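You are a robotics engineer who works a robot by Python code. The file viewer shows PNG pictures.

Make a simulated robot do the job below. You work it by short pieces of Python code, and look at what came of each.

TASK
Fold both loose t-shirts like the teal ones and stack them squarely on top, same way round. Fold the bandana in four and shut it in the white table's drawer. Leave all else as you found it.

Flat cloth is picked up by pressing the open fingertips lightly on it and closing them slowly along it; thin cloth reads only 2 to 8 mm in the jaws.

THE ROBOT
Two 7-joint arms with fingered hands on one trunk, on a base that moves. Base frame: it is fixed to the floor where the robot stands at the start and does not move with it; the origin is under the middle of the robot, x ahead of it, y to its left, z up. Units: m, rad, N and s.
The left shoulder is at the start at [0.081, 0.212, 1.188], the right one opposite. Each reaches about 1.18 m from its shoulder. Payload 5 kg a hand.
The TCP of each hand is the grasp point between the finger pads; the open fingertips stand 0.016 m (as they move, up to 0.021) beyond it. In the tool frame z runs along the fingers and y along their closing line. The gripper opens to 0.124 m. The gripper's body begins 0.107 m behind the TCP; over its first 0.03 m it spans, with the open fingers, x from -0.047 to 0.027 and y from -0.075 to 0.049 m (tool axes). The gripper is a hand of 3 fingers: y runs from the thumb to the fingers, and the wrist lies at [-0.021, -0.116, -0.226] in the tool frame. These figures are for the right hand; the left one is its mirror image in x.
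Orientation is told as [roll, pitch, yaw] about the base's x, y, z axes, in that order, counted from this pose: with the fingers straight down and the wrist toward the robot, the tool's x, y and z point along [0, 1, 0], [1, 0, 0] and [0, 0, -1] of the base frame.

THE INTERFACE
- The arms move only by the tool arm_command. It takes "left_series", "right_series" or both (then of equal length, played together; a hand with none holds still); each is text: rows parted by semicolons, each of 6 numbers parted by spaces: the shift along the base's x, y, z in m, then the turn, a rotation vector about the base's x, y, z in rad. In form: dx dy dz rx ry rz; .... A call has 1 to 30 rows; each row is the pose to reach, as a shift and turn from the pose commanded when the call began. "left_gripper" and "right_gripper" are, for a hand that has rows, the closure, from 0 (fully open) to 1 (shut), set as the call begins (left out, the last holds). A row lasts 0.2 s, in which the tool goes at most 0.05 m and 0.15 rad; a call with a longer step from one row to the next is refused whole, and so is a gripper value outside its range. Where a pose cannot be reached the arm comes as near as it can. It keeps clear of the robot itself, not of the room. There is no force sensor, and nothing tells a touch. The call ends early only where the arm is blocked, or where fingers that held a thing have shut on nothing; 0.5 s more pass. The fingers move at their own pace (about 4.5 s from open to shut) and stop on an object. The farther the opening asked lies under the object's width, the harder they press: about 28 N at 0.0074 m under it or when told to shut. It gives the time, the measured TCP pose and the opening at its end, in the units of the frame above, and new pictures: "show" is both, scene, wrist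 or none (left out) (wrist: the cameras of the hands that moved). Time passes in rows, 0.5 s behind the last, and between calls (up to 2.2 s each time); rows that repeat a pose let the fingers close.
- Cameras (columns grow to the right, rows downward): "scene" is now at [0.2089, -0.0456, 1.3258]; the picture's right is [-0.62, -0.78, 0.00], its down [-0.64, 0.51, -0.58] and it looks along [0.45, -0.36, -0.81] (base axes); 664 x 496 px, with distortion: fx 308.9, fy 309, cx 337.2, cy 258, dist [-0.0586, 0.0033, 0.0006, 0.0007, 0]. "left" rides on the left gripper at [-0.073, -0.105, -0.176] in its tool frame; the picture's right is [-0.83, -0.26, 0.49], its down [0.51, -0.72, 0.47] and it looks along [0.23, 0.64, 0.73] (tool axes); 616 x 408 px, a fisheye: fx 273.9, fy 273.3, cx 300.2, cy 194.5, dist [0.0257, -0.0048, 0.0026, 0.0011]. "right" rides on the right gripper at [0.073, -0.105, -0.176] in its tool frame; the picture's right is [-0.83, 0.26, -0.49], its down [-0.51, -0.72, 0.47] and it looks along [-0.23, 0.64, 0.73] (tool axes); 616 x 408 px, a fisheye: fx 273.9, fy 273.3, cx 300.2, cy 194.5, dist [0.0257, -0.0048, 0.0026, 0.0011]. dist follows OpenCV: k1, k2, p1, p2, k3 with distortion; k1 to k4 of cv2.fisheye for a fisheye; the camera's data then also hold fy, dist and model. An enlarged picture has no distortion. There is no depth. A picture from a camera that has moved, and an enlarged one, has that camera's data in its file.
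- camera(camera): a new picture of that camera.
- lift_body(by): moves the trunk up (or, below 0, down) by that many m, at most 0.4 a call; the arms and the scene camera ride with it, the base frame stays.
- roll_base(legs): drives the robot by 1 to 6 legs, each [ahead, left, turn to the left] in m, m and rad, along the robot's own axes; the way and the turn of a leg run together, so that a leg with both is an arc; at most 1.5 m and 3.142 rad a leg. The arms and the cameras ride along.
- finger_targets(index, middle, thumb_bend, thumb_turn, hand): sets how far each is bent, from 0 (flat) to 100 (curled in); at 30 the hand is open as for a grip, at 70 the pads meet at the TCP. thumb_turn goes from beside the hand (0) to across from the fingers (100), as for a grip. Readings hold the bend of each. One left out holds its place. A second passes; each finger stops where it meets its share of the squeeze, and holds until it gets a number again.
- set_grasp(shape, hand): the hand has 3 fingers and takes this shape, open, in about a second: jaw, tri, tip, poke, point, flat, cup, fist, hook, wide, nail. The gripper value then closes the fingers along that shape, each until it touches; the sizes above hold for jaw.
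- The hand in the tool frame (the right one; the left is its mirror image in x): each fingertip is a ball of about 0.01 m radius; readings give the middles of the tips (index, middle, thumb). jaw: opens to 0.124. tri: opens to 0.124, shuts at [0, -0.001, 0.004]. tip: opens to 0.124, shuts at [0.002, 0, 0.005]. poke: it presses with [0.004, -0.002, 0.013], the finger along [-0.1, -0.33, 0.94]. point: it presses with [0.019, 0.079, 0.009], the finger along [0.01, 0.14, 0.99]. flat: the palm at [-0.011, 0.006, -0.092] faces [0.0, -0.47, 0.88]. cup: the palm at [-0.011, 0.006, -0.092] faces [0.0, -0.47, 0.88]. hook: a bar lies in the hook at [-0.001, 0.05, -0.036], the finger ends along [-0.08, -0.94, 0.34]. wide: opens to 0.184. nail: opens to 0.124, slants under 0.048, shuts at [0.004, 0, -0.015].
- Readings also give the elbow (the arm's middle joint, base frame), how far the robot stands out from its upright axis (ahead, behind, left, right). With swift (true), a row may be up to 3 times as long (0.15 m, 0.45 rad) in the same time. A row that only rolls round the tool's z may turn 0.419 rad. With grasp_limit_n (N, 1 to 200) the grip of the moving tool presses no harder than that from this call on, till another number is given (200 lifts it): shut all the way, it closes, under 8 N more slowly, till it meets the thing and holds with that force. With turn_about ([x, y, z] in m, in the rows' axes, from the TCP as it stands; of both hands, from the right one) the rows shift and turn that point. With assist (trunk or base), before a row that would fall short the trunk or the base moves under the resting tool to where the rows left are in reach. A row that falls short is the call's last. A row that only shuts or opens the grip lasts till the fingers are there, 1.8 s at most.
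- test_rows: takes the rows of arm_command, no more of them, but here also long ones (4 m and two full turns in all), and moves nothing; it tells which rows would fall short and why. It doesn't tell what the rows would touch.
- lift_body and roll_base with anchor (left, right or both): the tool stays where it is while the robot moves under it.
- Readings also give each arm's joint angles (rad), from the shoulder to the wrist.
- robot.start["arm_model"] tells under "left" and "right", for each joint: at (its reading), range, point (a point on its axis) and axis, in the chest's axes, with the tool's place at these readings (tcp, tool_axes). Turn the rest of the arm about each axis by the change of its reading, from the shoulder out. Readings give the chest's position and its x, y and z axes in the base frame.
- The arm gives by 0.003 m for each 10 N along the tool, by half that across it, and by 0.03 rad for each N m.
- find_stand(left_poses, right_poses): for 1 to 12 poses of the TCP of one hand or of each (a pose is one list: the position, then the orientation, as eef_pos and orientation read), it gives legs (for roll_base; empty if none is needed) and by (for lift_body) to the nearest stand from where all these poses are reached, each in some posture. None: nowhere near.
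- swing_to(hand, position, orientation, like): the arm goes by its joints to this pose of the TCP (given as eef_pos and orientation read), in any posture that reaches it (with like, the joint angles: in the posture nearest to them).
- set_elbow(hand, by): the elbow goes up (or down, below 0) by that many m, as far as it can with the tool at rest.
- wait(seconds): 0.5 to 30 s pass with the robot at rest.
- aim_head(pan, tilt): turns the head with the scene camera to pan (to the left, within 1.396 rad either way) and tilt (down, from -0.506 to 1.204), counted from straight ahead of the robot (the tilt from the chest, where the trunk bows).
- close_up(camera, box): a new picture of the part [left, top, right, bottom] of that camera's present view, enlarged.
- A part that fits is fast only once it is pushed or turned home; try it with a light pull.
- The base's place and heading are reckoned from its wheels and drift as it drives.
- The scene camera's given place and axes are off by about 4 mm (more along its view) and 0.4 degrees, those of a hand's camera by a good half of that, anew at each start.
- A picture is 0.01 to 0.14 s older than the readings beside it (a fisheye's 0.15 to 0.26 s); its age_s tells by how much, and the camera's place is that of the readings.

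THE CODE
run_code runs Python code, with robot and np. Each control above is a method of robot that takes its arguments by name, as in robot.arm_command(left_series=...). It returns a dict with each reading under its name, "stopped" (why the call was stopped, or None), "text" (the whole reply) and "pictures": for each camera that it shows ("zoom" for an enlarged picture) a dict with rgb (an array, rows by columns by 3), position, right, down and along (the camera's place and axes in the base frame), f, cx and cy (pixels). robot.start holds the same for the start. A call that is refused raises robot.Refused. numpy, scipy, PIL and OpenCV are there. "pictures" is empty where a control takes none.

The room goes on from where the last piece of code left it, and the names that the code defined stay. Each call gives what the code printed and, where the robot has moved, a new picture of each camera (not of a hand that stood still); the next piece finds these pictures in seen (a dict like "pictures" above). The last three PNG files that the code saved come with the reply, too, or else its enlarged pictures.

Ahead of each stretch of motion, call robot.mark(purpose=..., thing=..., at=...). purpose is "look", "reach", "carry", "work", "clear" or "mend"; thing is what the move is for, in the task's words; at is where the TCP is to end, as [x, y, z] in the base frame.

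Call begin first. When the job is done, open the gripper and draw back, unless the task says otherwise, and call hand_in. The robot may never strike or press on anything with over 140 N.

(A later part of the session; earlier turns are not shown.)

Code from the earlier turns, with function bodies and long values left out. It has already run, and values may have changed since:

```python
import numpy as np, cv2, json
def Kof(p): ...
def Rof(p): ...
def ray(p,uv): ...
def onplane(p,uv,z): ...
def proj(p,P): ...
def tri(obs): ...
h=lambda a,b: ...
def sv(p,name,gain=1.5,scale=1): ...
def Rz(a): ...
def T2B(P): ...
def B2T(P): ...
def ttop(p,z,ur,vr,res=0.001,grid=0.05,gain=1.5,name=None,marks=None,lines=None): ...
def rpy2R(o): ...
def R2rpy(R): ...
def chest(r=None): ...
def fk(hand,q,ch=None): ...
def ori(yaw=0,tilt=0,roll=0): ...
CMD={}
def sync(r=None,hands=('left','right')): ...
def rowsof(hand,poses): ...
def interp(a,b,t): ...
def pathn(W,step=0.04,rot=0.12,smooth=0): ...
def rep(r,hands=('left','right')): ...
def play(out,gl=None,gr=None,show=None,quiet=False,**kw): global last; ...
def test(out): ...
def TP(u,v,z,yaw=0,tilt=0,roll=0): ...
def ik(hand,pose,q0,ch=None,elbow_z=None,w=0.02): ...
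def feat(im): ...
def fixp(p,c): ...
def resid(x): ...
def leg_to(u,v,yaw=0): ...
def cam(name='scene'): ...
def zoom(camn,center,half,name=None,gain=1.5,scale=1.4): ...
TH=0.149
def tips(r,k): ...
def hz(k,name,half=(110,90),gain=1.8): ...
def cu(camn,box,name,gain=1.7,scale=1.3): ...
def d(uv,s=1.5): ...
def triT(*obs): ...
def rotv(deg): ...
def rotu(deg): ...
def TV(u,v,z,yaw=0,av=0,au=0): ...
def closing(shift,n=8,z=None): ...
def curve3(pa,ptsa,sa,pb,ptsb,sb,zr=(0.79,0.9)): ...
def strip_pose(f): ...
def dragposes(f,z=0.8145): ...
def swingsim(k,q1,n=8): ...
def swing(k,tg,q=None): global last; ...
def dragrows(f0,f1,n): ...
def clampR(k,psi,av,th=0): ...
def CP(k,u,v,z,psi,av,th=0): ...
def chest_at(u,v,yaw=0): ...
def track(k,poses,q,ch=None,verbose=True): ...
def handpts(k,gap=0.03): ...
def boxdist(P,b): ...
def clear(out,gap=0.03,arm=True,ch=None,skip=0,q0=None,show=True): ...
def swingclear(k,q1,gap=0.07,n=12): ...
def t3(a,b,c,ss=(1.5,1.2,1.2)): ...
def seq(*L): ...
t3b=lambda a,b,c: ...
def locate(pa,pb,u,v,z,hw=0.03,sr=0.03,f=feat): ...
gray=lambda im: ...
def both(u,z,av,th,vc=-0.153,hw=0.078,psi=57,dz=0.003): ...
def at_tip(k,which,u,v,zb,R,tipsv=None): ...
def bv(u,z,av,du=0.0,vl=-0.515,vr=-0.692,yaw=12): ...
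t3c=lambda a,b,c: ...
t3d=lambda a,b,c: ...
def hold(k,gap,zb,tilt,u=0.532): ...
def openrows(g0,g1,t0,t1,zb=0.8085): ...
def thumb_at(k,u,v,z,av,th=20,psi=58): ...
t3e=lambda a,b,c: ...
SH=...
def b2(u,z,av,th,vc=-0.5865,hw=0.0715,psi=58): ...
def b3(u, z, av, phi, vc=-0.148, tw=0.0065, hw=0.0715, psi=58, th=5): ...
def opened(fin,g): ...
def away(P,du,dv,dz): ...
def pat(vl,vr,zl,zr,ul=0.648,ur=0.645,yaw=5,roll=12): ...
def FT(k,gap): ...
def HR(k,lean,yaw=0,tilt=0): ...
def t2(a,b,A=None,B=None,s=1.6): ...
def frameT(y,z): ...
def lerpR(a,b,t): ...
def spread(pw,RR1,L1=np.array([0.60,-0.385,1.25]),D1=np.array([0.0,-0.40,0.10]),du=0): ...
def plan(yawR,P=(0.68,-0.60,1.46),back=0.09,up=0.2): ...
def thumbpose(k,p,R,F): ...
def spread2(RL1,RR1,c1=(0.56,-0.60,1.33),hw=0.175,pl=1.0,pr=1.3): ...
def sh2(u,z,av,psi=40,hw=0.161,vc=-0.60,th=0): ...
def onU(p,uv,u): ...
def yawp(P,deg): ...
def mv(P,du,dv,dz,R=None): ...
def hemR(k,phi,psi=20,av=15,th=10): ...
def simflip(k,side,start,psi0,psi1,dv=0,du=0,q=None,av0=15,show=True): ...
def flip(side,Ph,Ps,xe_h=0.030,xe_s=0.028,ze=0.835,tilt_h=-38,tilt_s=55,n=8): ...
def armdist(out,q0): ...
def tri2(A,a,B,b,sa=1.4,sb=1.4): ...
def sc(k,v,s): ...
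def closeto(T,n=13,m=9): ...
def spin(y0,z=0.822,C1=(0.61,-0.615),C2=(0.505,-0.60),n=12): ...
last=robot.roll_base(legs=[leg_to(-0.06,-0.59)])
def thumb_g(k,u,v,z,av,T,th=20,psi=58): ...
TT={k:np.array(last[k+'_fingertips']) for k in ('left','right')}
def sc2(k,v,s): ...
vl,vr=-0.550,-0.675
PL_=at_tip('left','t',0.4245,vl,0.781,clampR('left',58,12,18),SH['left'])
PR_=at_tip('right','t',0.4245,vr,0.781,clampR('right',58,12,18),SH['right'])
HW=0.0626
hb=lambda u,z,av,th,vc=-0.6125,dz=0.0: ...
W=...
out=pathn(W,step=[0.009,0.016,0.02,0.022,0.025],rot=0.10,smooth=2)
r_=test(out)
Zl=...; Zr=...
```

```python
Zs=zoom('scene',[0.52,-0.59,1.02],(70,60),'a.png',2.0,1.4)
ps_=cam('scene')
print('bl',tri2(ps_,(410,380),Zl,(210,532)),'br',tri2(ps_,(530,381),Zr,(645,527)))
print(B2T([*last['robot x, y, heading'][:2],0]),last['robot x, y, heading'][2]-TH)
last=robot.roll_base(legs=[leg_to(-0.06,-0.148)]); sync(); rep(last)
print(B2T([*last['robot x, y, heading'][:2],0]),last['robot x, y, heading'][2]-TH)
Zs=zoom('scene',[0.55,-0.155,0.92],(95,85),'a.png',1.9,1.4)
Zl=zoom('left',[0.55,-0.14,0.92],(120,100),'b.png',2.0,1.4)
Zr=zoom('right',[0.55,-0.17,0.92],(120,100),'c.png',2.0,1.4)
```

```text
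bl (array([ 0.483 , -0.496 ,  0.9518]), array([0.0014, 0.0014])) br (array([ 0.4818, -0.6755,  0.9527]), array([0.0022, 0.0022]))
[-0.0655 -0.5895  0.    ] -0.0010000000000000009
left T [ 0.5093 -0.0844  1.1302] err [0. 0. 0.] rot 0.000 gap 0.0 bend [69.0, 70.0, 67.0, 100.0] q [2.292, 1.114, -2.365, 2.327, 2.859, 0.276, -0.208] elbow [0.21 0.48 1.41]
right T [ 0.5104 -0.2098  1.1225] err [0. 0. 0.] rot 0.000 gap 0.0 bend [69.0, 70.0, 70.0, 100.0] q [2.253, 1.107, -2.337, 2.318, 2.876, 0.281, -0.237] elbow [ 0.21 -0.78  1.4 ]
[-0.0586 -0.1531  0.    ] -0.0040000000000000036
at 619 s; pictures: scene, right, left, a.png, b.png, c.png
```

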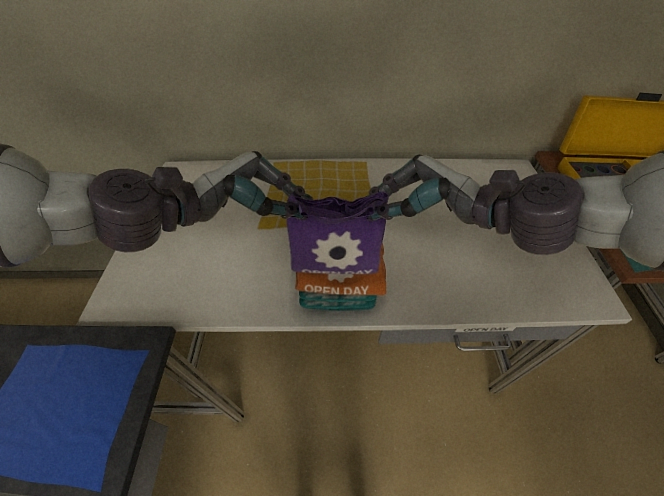

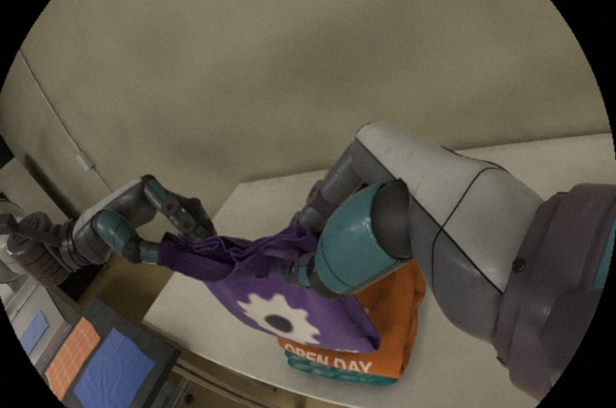

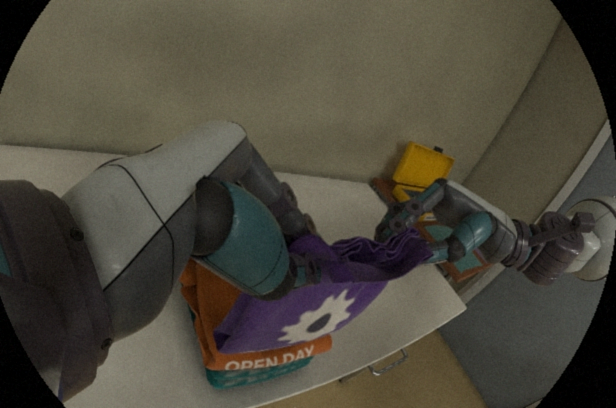

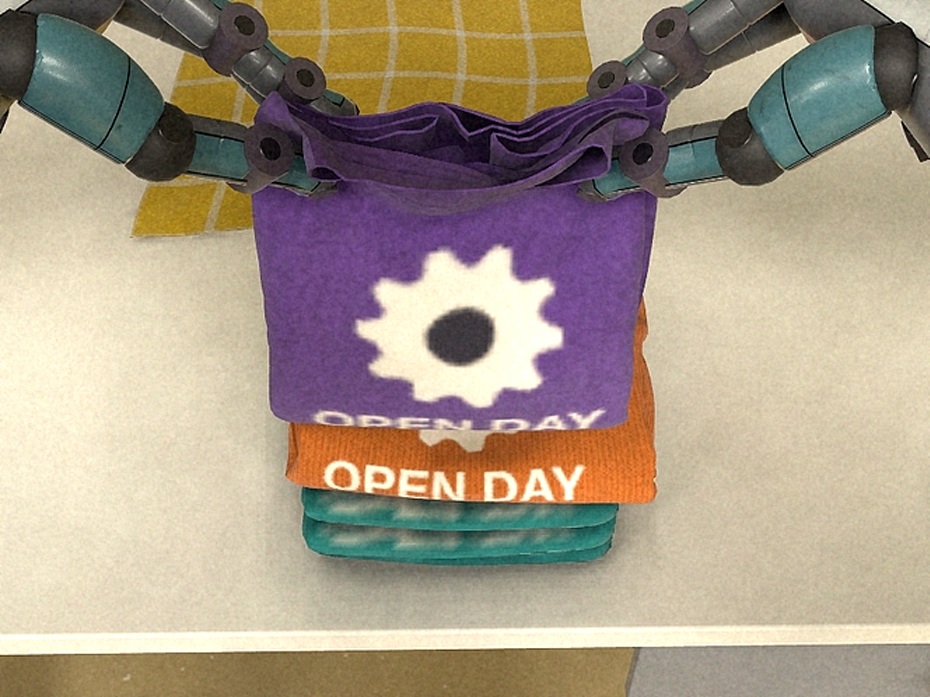

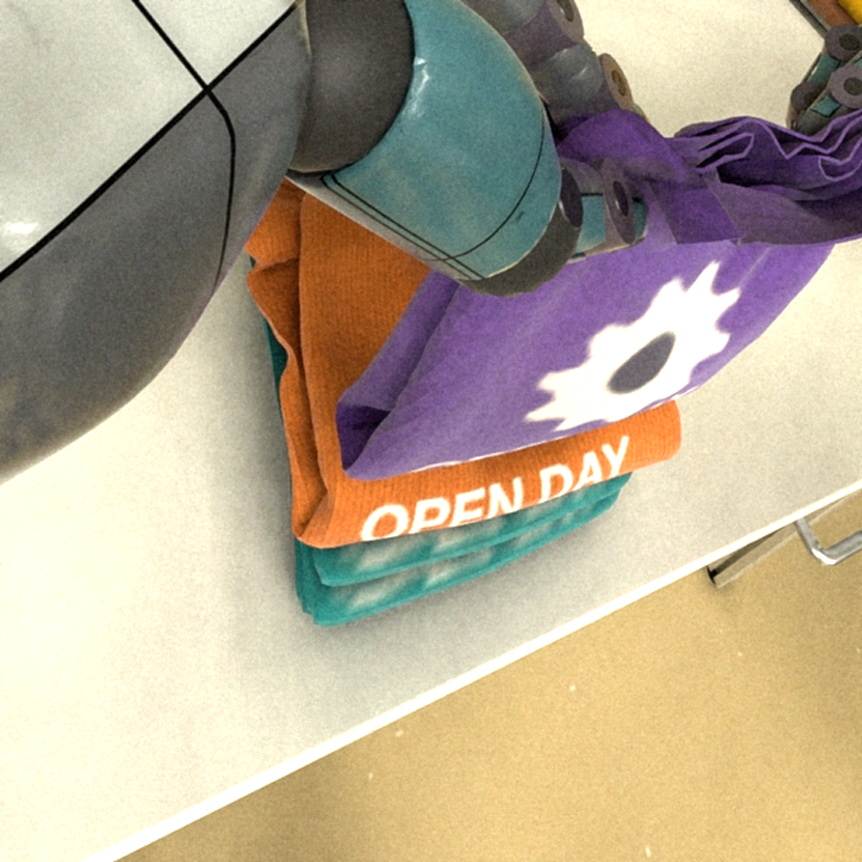

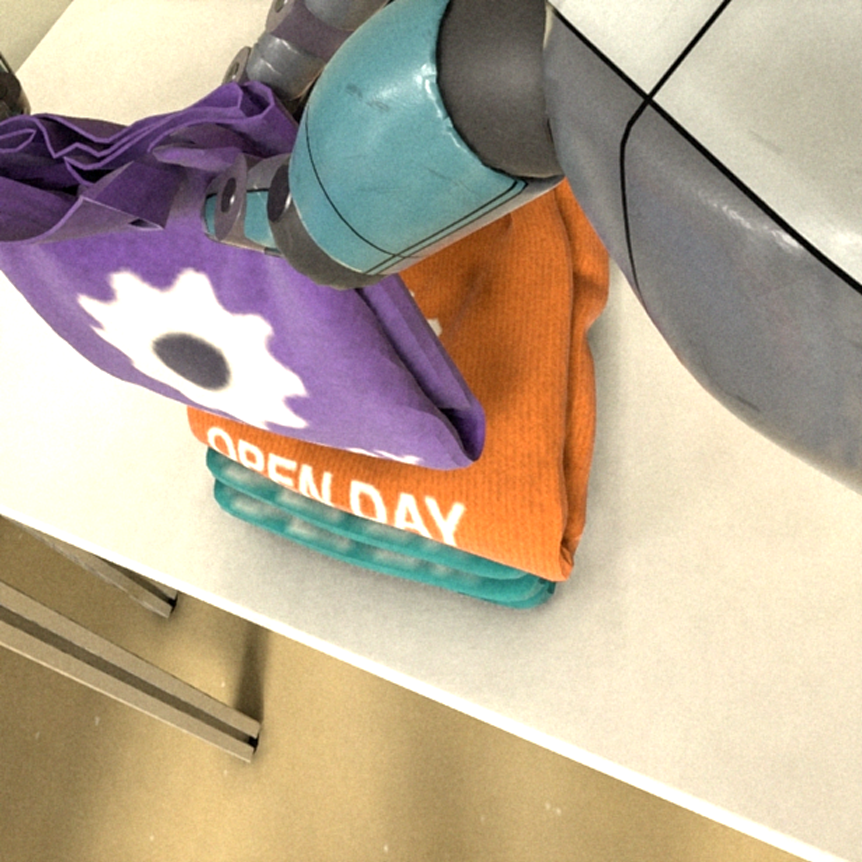

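```python
print('purple bl',tri2(Zs,(277,418),Zl,(352,477)),'br',tri2(Zs,(620,427),Zr,(470,463)))
print('orange L',tri2(Zs,(290,483),Zl,(303,543)),'R',tri2(Zs,(652,499),Zr,(565,580)))
print('teal top L',tri2(Zs,(304,515),Zl,(322,583)),'R',tri2(Zs,(615,520),Zr,(535,580)))
print('teal low L',tri2(Zs,(308,548),Zl,(317,622)),'R',tri2(Zs,(610,550),Zr,(545,600)))
print('O of orange',tri2(Zs,(343,462),Zl,(392,505)),tri2(Zs,(343,462),Zr,(222,429)),'Y',tri2(Zs,(580,468),Zr,(462,506)),tri2(Zs,(580,468),Zl,(626,437)))
for uv in [(20,634),(900,623)]: print(B2T(onplane(Zs,d(uv,1.4),0.80)).round(3))
```

```text
purple bl (array([ 0.4954, -0.0564,  0.9379]), array([0.0044, 0.0044])) br (array([ 0.4993, -0.2344,  0.9275]), array([0.006, 0.006]))
orange L (array([ 0.5   , -0.0534,  0.8619]), array([0.0019, 0.0019])) R (array([ 0.4869, -0.2604,  0.867 ]), array([0.0017, 0.0017]))
teal top L (array([ 0.4846, -0.0621,  0.8518]), array([0.0021, 0.0021])) R (array([ 0.4895, -0.2424,  0.8385]), array([0.0014, 0.0014]))
teal low L (array([ 0.4752, -0.0632,  0.8298]), array([0.0022, 0.0022])) R (array([ 0.4892, -0.2418,  0.8046]), array([0.0025, 0.0025]))
O of orange (array([ 0.4963, -0.0867,  0.8907]), array([0.0021, 0.0021])) (array([ 0.4975, -0.0843,  0.8886]), array([0.0018, 0.0018])) Y (array([ 0.4976, -0.2183,  0.8836]), array([0.0021, 0.0021])) (array([ 0.4946, -0.2204,  0.8895]), array([0.0027, 0.0027]))
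[[0.432 0.108 0.8  ]]
[[ 0.442 -0.413  0.8  ]]
at 619 s; pictures: none, as the robot has not moved
```

```python
B3=lambda u,z,av,phi: b3(u,z,av,phi,vc=-0.1535,tw=0.004,hw=HW)
W=seq(B3(0.501,1.10,-82,0),B3(0.500,1.070,-84,0),B3(0.543,1.061,-97,15),B3(0.587,1.041,-110,30))
out=pathn(W,step=[0.014,0.01,0.013,0.014],rot=0.08,smooth=1)
r_=test(out); clear(out,gap=0.0)
if 'every row' in r_['text']:
    play(out)
    Zs=zoom('scene',[0.55,-0.155,0.92],(95,85),'a.png',1.9,1.4)
    Zl=zoom('left',[0.55,-0.12,0.92],(130,110),'b.png',2.0,1.4)
    Zr=zoom('right',[0.55,-0.19,0.92],(130,110),'c.png',2.0,1.4)
```

```text
15 rows: every row is in reach
left fingertips at the last pose, as now bent (base frame): [[0.597, -0.027, 1.046], [0.589, -0.016, 1.027], [0.573, -0.022, 1.047]]
right fingertips at the last pose, as now bent (base frame): [[0.609, -0.132, 1.037], [0.604, -0.144, 1.019], [0.588, -0.143, 1.039]]
left clear {} ik worst 0.0 q end [ 2.24  0.84 -2.43  1.95  2.83 -0.11  0.3 ]
right clear {} ik worst 0.0 q end [ 2.23  0.86 -2.43  1.96  2.83 -0.11  0.28]
left T [ 0.5911 -0.0918  1.0429] err [ 0.0022 -0.0006 -0.0016] rot 0.005 gap 0.0 bend [69.0, 70.0, 68.0, 100.0] q [2.236, 0.841, -2.417, 1.951, 2.777, -0.108, 0.354] elbow [0.31 0.4  1.43]
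right T [ 0.5858 -0.217   1.036 ] err [ 0.0009 -0.0008 -0.0015] rot 0.002 gap 0.0 bend [70.0, 70.0, 70.0, 100.0] q [2.227, 0.862, -2.424, 1.957, 2.833, -0.115, 0.279] elbow [ 0.3  -0.71  1.42]
at 623 s; pictures: scene, right, left, a.png, b.png, c.png
```

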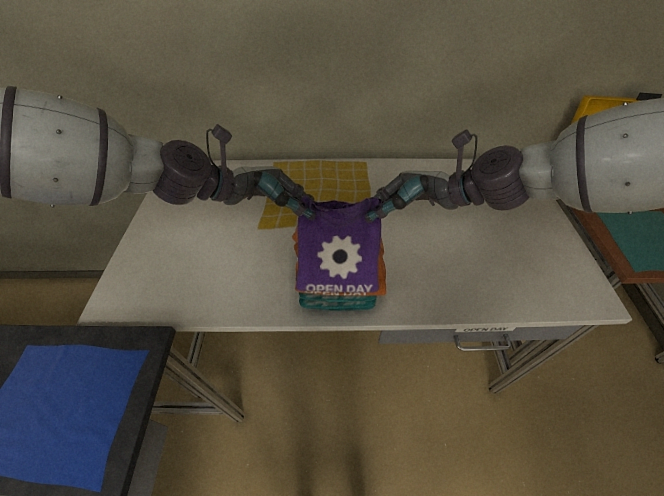

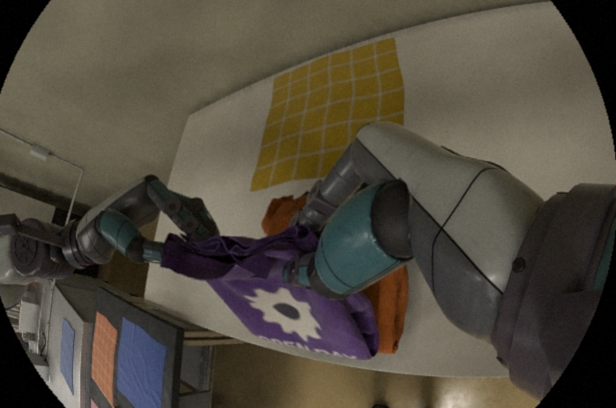

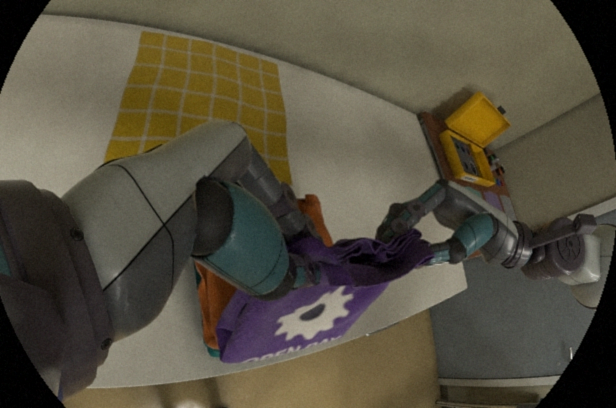

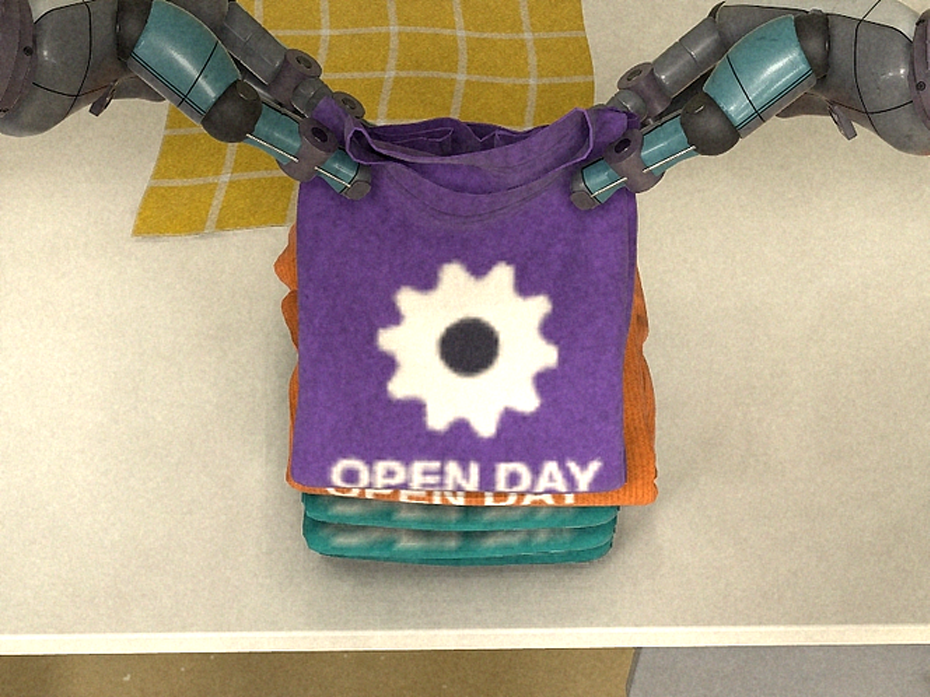

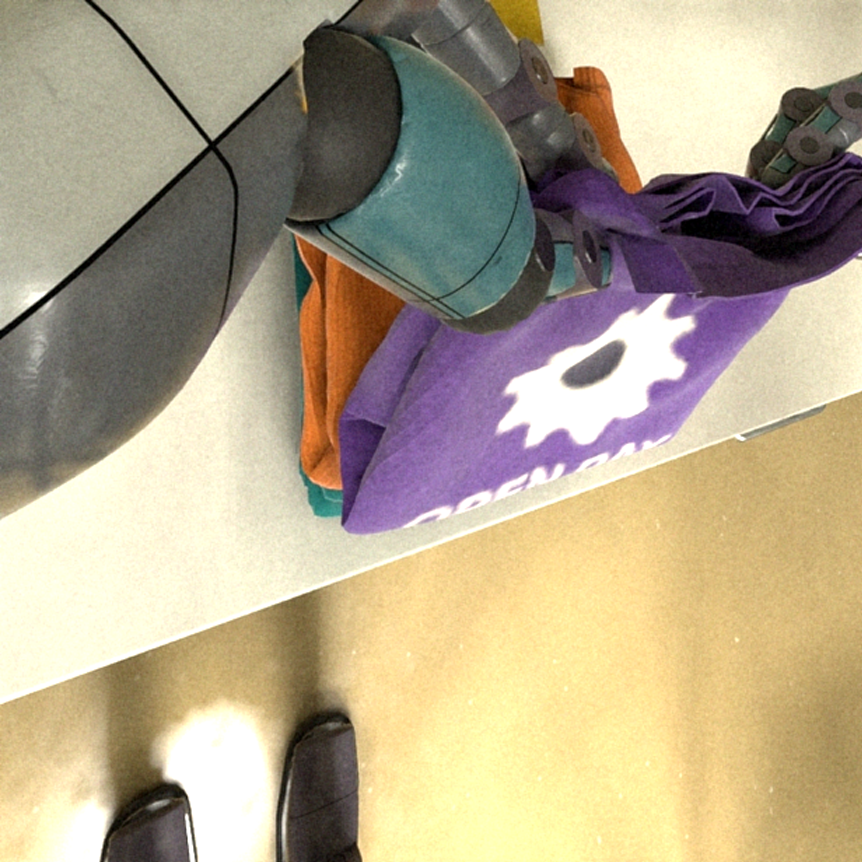

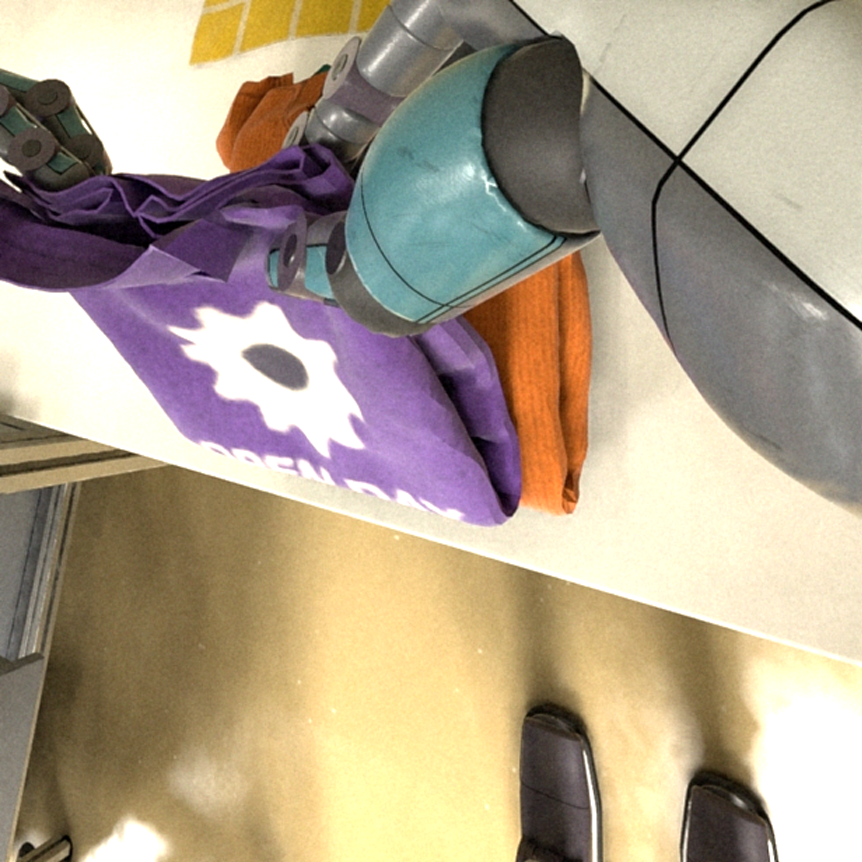

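```python
print('purple bl',tri2(Zs,(300,484),Zl,(349,530)),'br',tri2(Zs,(623,484),Zr,(506,520)))
W=seq(B3(0.622,1.012,-120,45),B3(0.650,0.977,-130,60),B3(0.665,0.948,-137,72),B3(0.672,0.931,-143,80))
out=pathn(W,step=[0.015,0.014,0.012,0.008],rot=0.08,smooth=1)
r_=test(out); clear(out,gap=0.0)
if 'every row' in r_['text']:
    play(out); print(tips(last,'left'),tips(last,'right'))
    Zs=zoom('scene',[0.60,-0.155,0.90],(95,85),'a.png',1.9,1.4)
    Zl=zoom('left',[0.62,-0.11,0.90],(150,125),'b.png',2.0,1.4)
    Zr=zoom('right',[0.62,-0.20,0.90],(150,125),'c.png',2.0,1.4)
```

```text
purple bl (array([ 0.4795, -0.0638,  0.8915]), array([0.0008, 0.0008])) br (array([ 0.4809, -0.2407,  0.8917]), array([0.0017, 0.0017]))
14 rows: every row is in reach
left fingertips at the last pose, as now bent (base frame): [[0.683, -0.013, 0.931], [0.666, -0.004, 0.917], [0.662, -0.008, 0.944]]
right fingertips at the last pose, as now bent (base frame): [[0.689, -0.12, 0.927], [0.677, -0.133, 0.915], [0.674, -0.13, 0.94]]
left clear {'teal': (0.005, 13, 4)} ik worst 0.0 q end [ 1.9   0.61 -2.23  1.34  2.83 -0.75  0.64]
right clear {'teal': (0.004, 13, 4)} ik worst 0.0 q end [ 1.9   0.63 -2.24  1.37  2.83 -0.74  0.63]
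left T [ 0.6772 -0.0919  0.9304] err [ 0.0014 -0.0008 -0.0013] rot 0.001 gap 0.0 bend [70.0, 70.0, 68.0, 100.0] q [1.775, 0.665, -2.012, 1.332, 2.583, -0.803, 0.789] elbow [0.38 0.33 1.28]
right T [ 0.6689 -0.2171  0.93  ] err [ 0.0009 -0.0008 -0.0003] rot 0.005 gap 0.0 bend [70.0, 70.0, 70.0, 100.0] q [1.772, 0.695, -2.007, 1.365, 2.567, -0.791, 0.794] elbow [ 0.37 -0.64  1.28]
[[ 0.682  -0.1011  0.9294]
 [ 0.6685 -0.0899  0.9171]
 [ 0.6619 -0.0917  0.9425]] [[ 0.6745 -0.2072  0.9277]
 [ 0.6599 -0.219   0.915 ]
 [ 0.6567 -0.2165  0.94  ]]
at 629 s; pictures: scene, right, left, a.png, b.png, c.png
```

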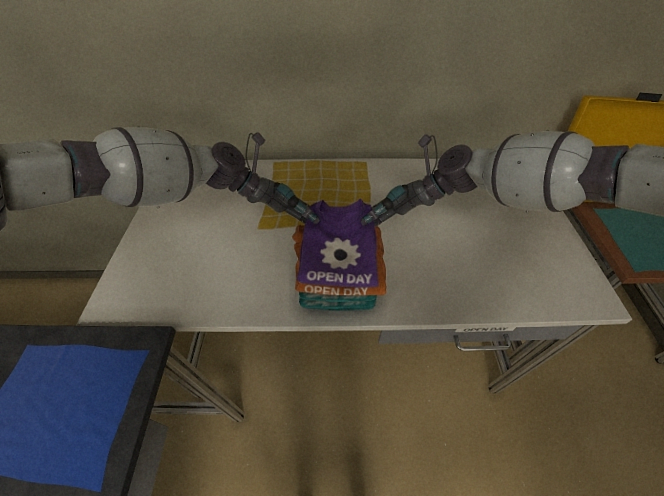

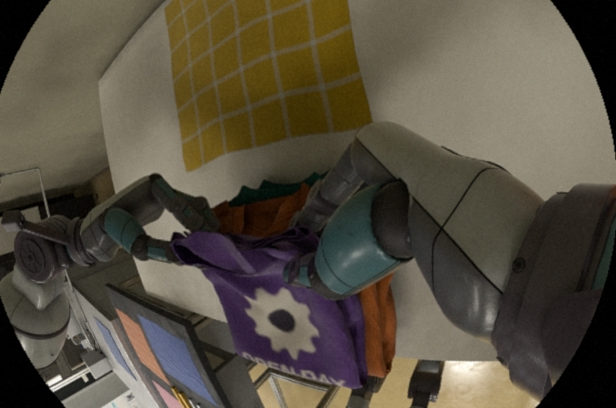

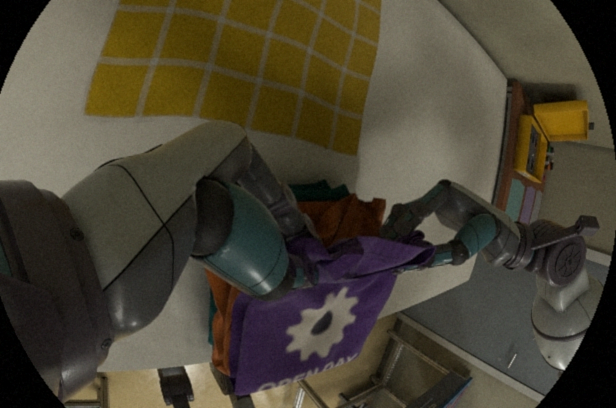

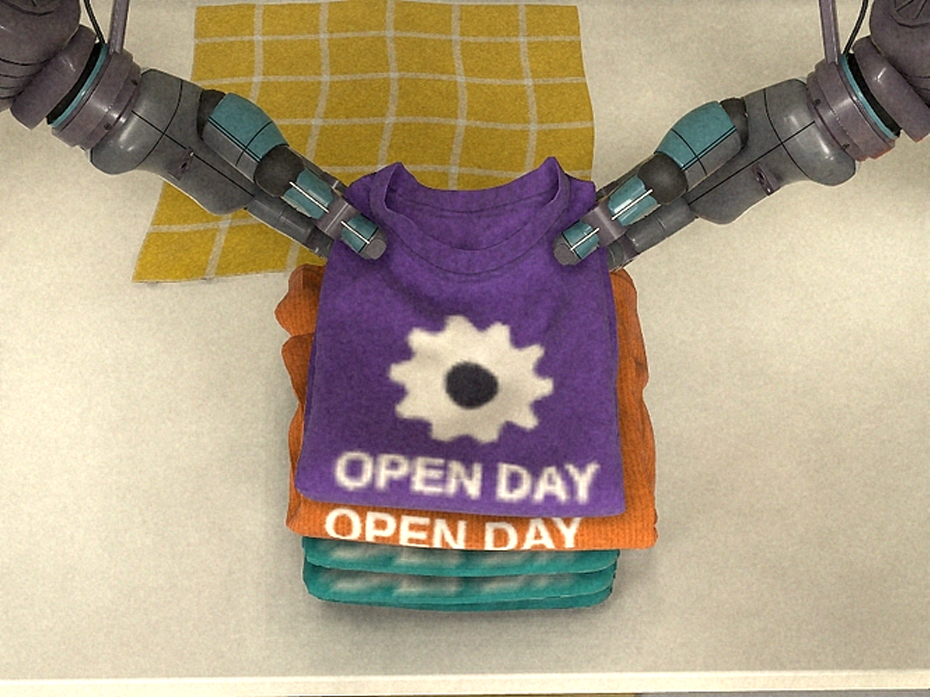

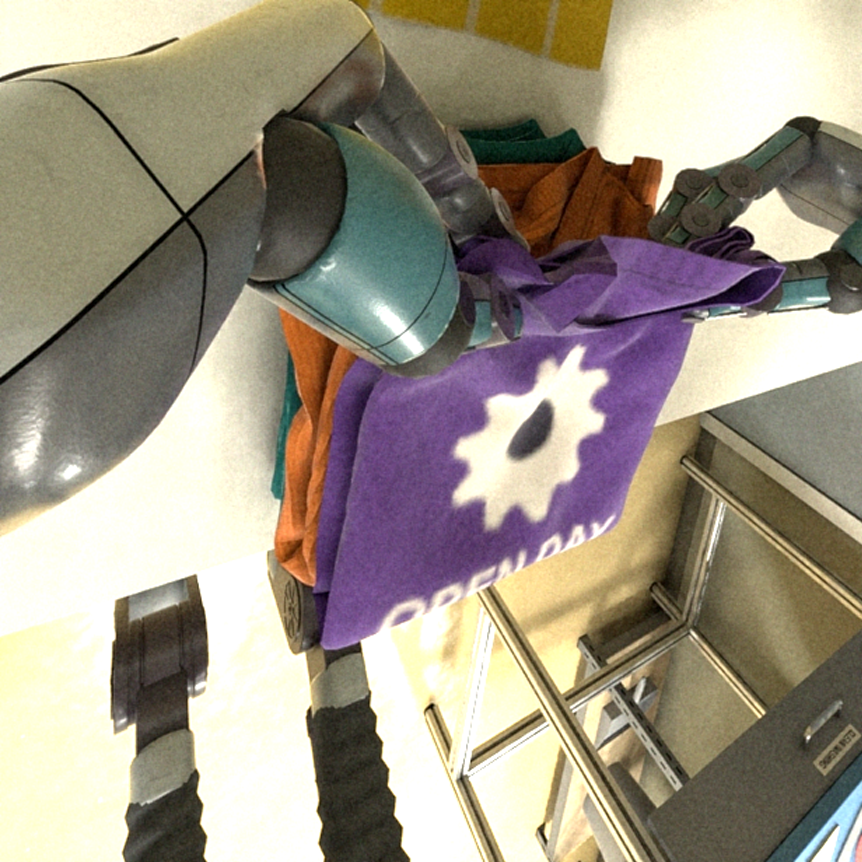

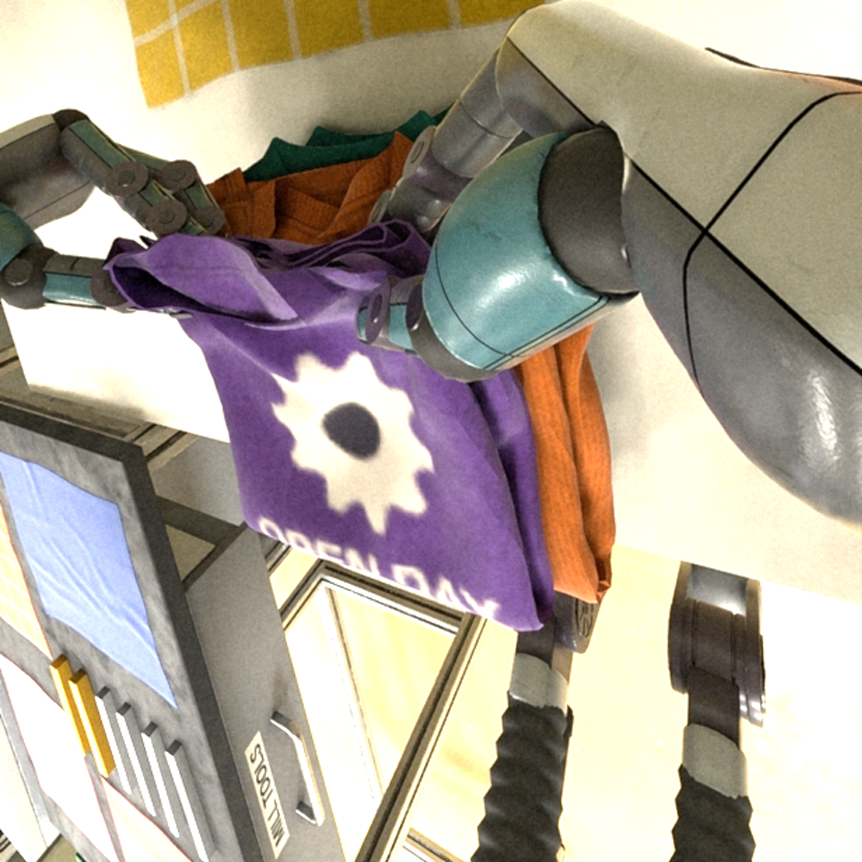

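```python
print('purple bl',tri2(Zs,(300,492),Zl,(327,646)),'br',tri2(Zs,(620,510),Zr,(530,629)))
fin={k:mv(CMD[k],0,0,0.0) for k in CMD}
op=opened(fin,0.032)
o1=closeto(op,n=6,m=6)
sv_=dict(CMD)
for k in CMD: CMD[k]=o1[k][-1]
W=seq(away(op,0.026,0.022,-0.004),away(op,0.045,0.06,-0.002),away(op,0.05,0.115,0.03))
o2=pathn(W,step=[0.010,0.014,0.025],rot=0.1)
CMD.update(sv_)
out={k:o1[k]+o2[k] for k in o1}
r_=test(out); clear({k:o2[k] for k in o2},gap=0.032)
```

```text
purple bl (array([ 0.4924, -0.0644,  0.9095]), array([0.0009, 0.0009])) br (array([ 0.4872, -0.237 ,  0.902 ]), array([0.0031, 0.0031]))
17 rows: every row is in reach
left fingertips at the last pose, as now bent (base frame): [[0.705, 0.108, 0.974], [0.69, 0.117, 0.96], [0.684, 0.114, 0.986]]
right fingertips at the last pose, as now bent (base frame): [[0.748, -0.228, 0.97], [0.735, -0.242, 0.958], [0.731, -0.239, 0.983]]
left clear {'teal': (0.006, 2, 4)} ik worst 0.0 q end [ 1.8   0.74 -1.98  1.16  2.62 -1.04  0.68]
right clear {'teal': (0.004, 3, 4)} ik worst 0.0 q end [ 1.8   0.77 -1.97  1.19  2.61 -1.03  0.69]
at 631 s; pictures: scene
```

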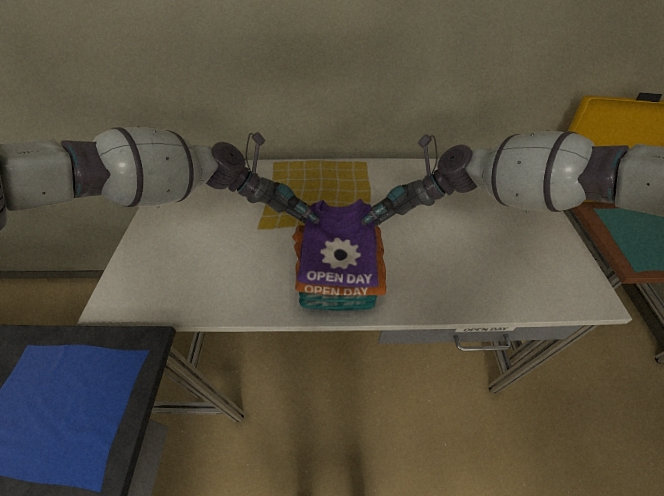

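```python
for k in CMD: CMD[k]=o1[k][-1]
W=seq(away(op,0.016,0.022,-0.004),away(op,0.03,0.06,-0.003),away(op,0.035,0.12,0.03))
o2=pathn(W,step=[0.009,0.014,0.025],rot=0.1)
CMD.update(sv_)
out={k:o1[k]+o2[k] for k in o1}
r_=test(out)
if 'every row' in r_['text']:
    robot.mark(purpose='clear',thing='purple t-shirt: let go on the stack',at=[float(x) for x in out['right'][-1][0]])
    play(out,gl=0.74,gr=0.74)
    Zs=zoom('scene',[0.60,-0.155,0.90],(95,85),'a.png',1.9,1.4)
    Zl=zoom('left',[0.62,-0.14,0.88],(130,110),'b.png',2.0,1.4)
    Zr=zoom('right',[0.62,-0.17,0.88],(130,110),'c.png',2.0,1.4)
```

```text
16 rows: every row is in reach
left fingertips at the last pose, as now bent (base frame): [[0.69, 0.111, 0.974], [0.674, 0.119, 0.96], [0.669, 0.117, 0.986]]
right fingertips at the last pose, as now bent (base frame): [[0.734, -0.235, 0.97], [0.721, -0.249, 0.958], [0.717, -0.247, 0.983]]
left T [0.7026 0.0288 0.9734] err [ 0.0009 -0.0013 -0.0015] rot 0.002 gap 0.0338 bend [60.0, 60.0, 59.0, 100.0] q [1.695, 0.794, -1.777, 1.21, 2.447, -1.07, 0.771] elbow [0.34 0.38 1.26]
right T [ 0.694  -0.3385  0.9724] err [ 0.0001 -0.0013 -0.0011] rot 0.004 gap 0.035 bend [60.0, 60.0, 58.0, 100.0] q [1.731, 0.819, -1.845, 1.241, 2.494, -1.042, 0.744] elbow [ 0.33 -0.69  1.28]
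at 638 s; pictures: scene, right, left, a.png, b.png, c.png
```

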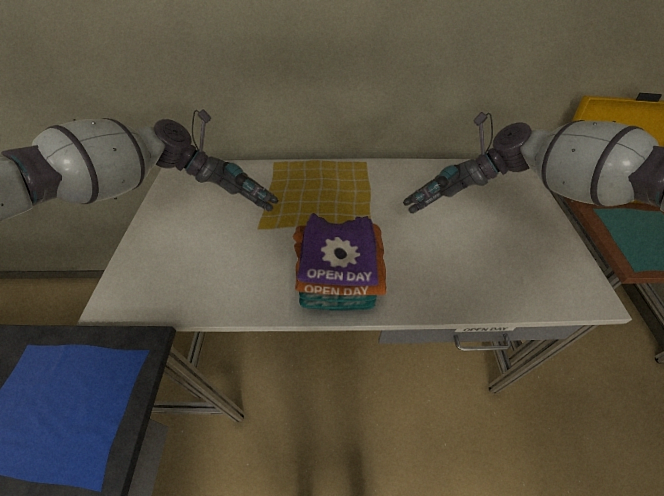

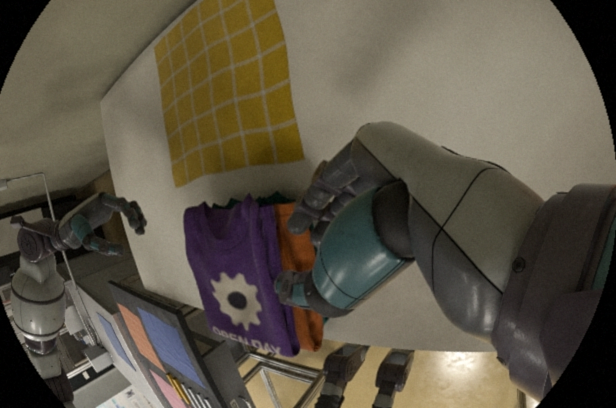

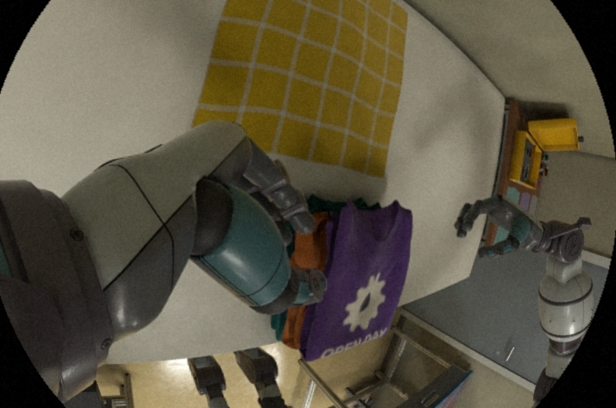

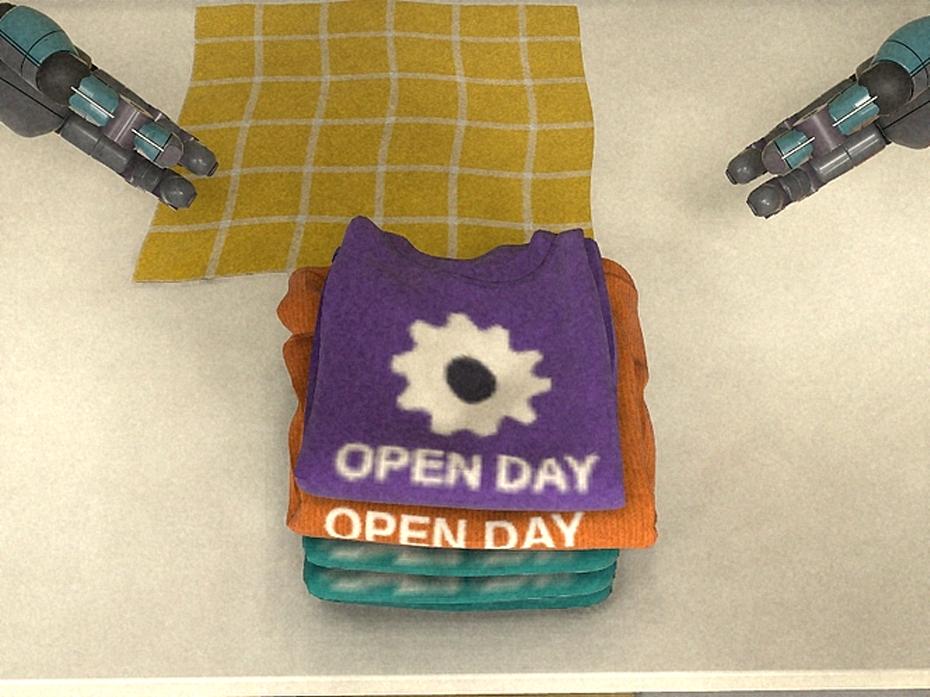

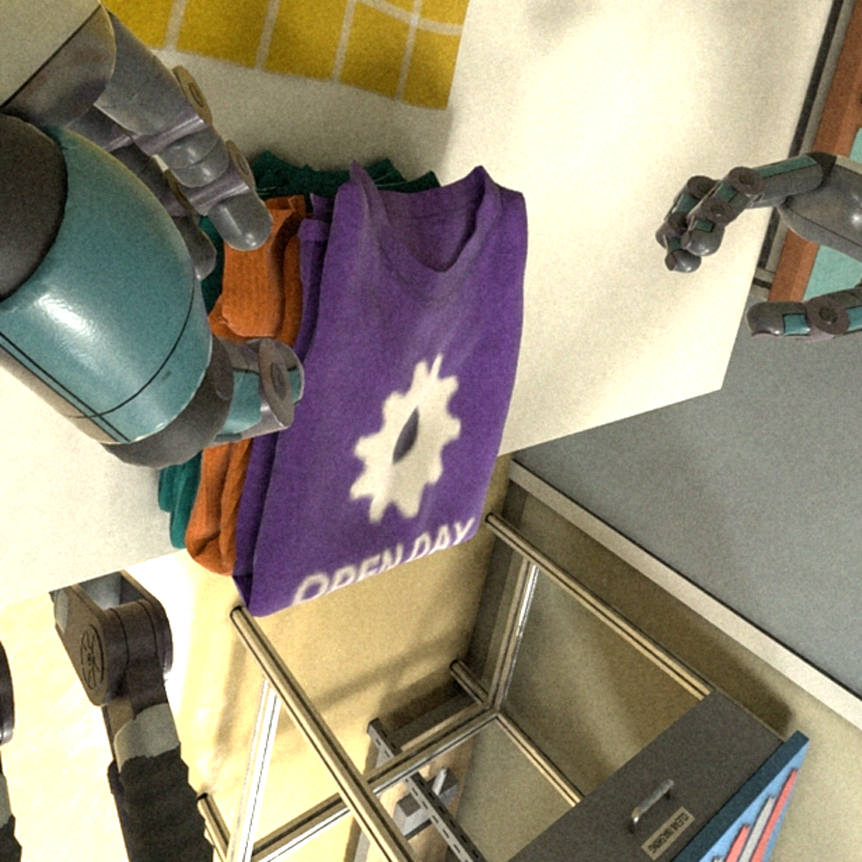

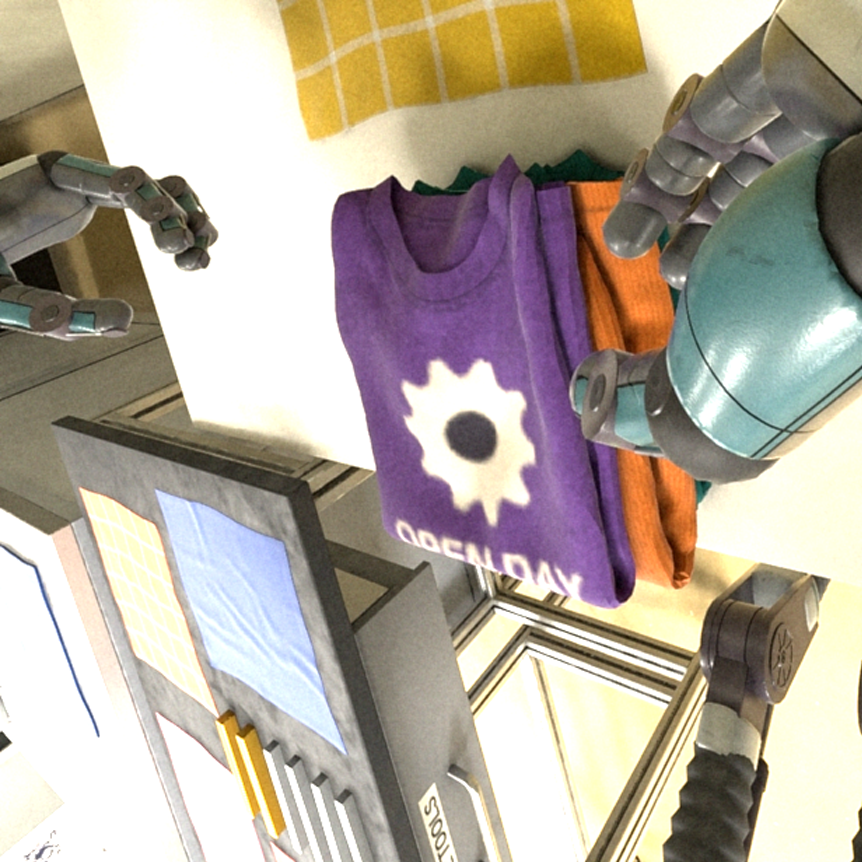

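```python
print('fold L',tri2(Zs,(299,485),Zl,(255,613)),'fold R',tri2(Zs,(620,503),Zr,(612,605)))
print('neck L',tri2(Zl,(354,162),Zr,(394,176)),'neck R',tri2(Zl,(479,166),Zr,(511,155)))
print('sh L',tri2(Zl,(338,188),Zr,(340,197)),'sh R',tri2(Zl,(522,195),Zr,(528,180)))
print('gear',tri2(Zs,(471,380),Zr,(471,435)))
print('teal neck R',tri2(Zl,(388,159),Zr,(580,150)),'teal neck L',tri2(Zl,(267,151),Zr,(466,166)))
pl=cam('left'); pr=cam('right'); ps_=cam('scene')
Zb=zoom('scene',[0.93,-0.09,0.80],(75,50),None)
a=ttop(Zb,0.801,(0.70,1.16),(-0.33,0.15),res=0.0007,name='t.png',gain=1.7)
b=ttop(pl,0.801,(0.70,1.16),(-0.33,0.15),res=0.0007,name='t2.png',gain=1.7)
c=ttop(pr,0.801,(0.70,1.16),(-0.33,0.15),res=0.0007,name='t3.png',gain=1.7)
```

```text
fold L (array([ 0.497 , -0.0651,  0.9117]), array([0.0028, 0.0028])) fold R (array([ 0.4916, -0.2377,  0.9035]), array([0.0029, 0.0029]))
neck L (array([ 0.7293, -0.1061,  0.8743]), array([0.0011, 0.0011])) neck R (array([ 0.7342, -0.2079,  0.8763]), array([0.0012, 0.0012]))
sh L (array([ 0.7211, -0.0786,  0.8957]), array([0.0009, 0.0009])) sh R (array([ 0.7224, -0.232 ,  0.8938]), array([0.0003, 0.0003]))
gear (array([ 0.5779, -0.157 ,  0.9032]), array([0.001, 0.001]))
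teal neck R (array([ 0.7225, -0.2004,  0.8074]), array([0.001, 0.001])) teal neck L (array([ 0.72  , -0.0965,  0.8065]), array([0.0008, 0.0008]))
at 638 s; pictures: t.png, t2.png, t3.png
```

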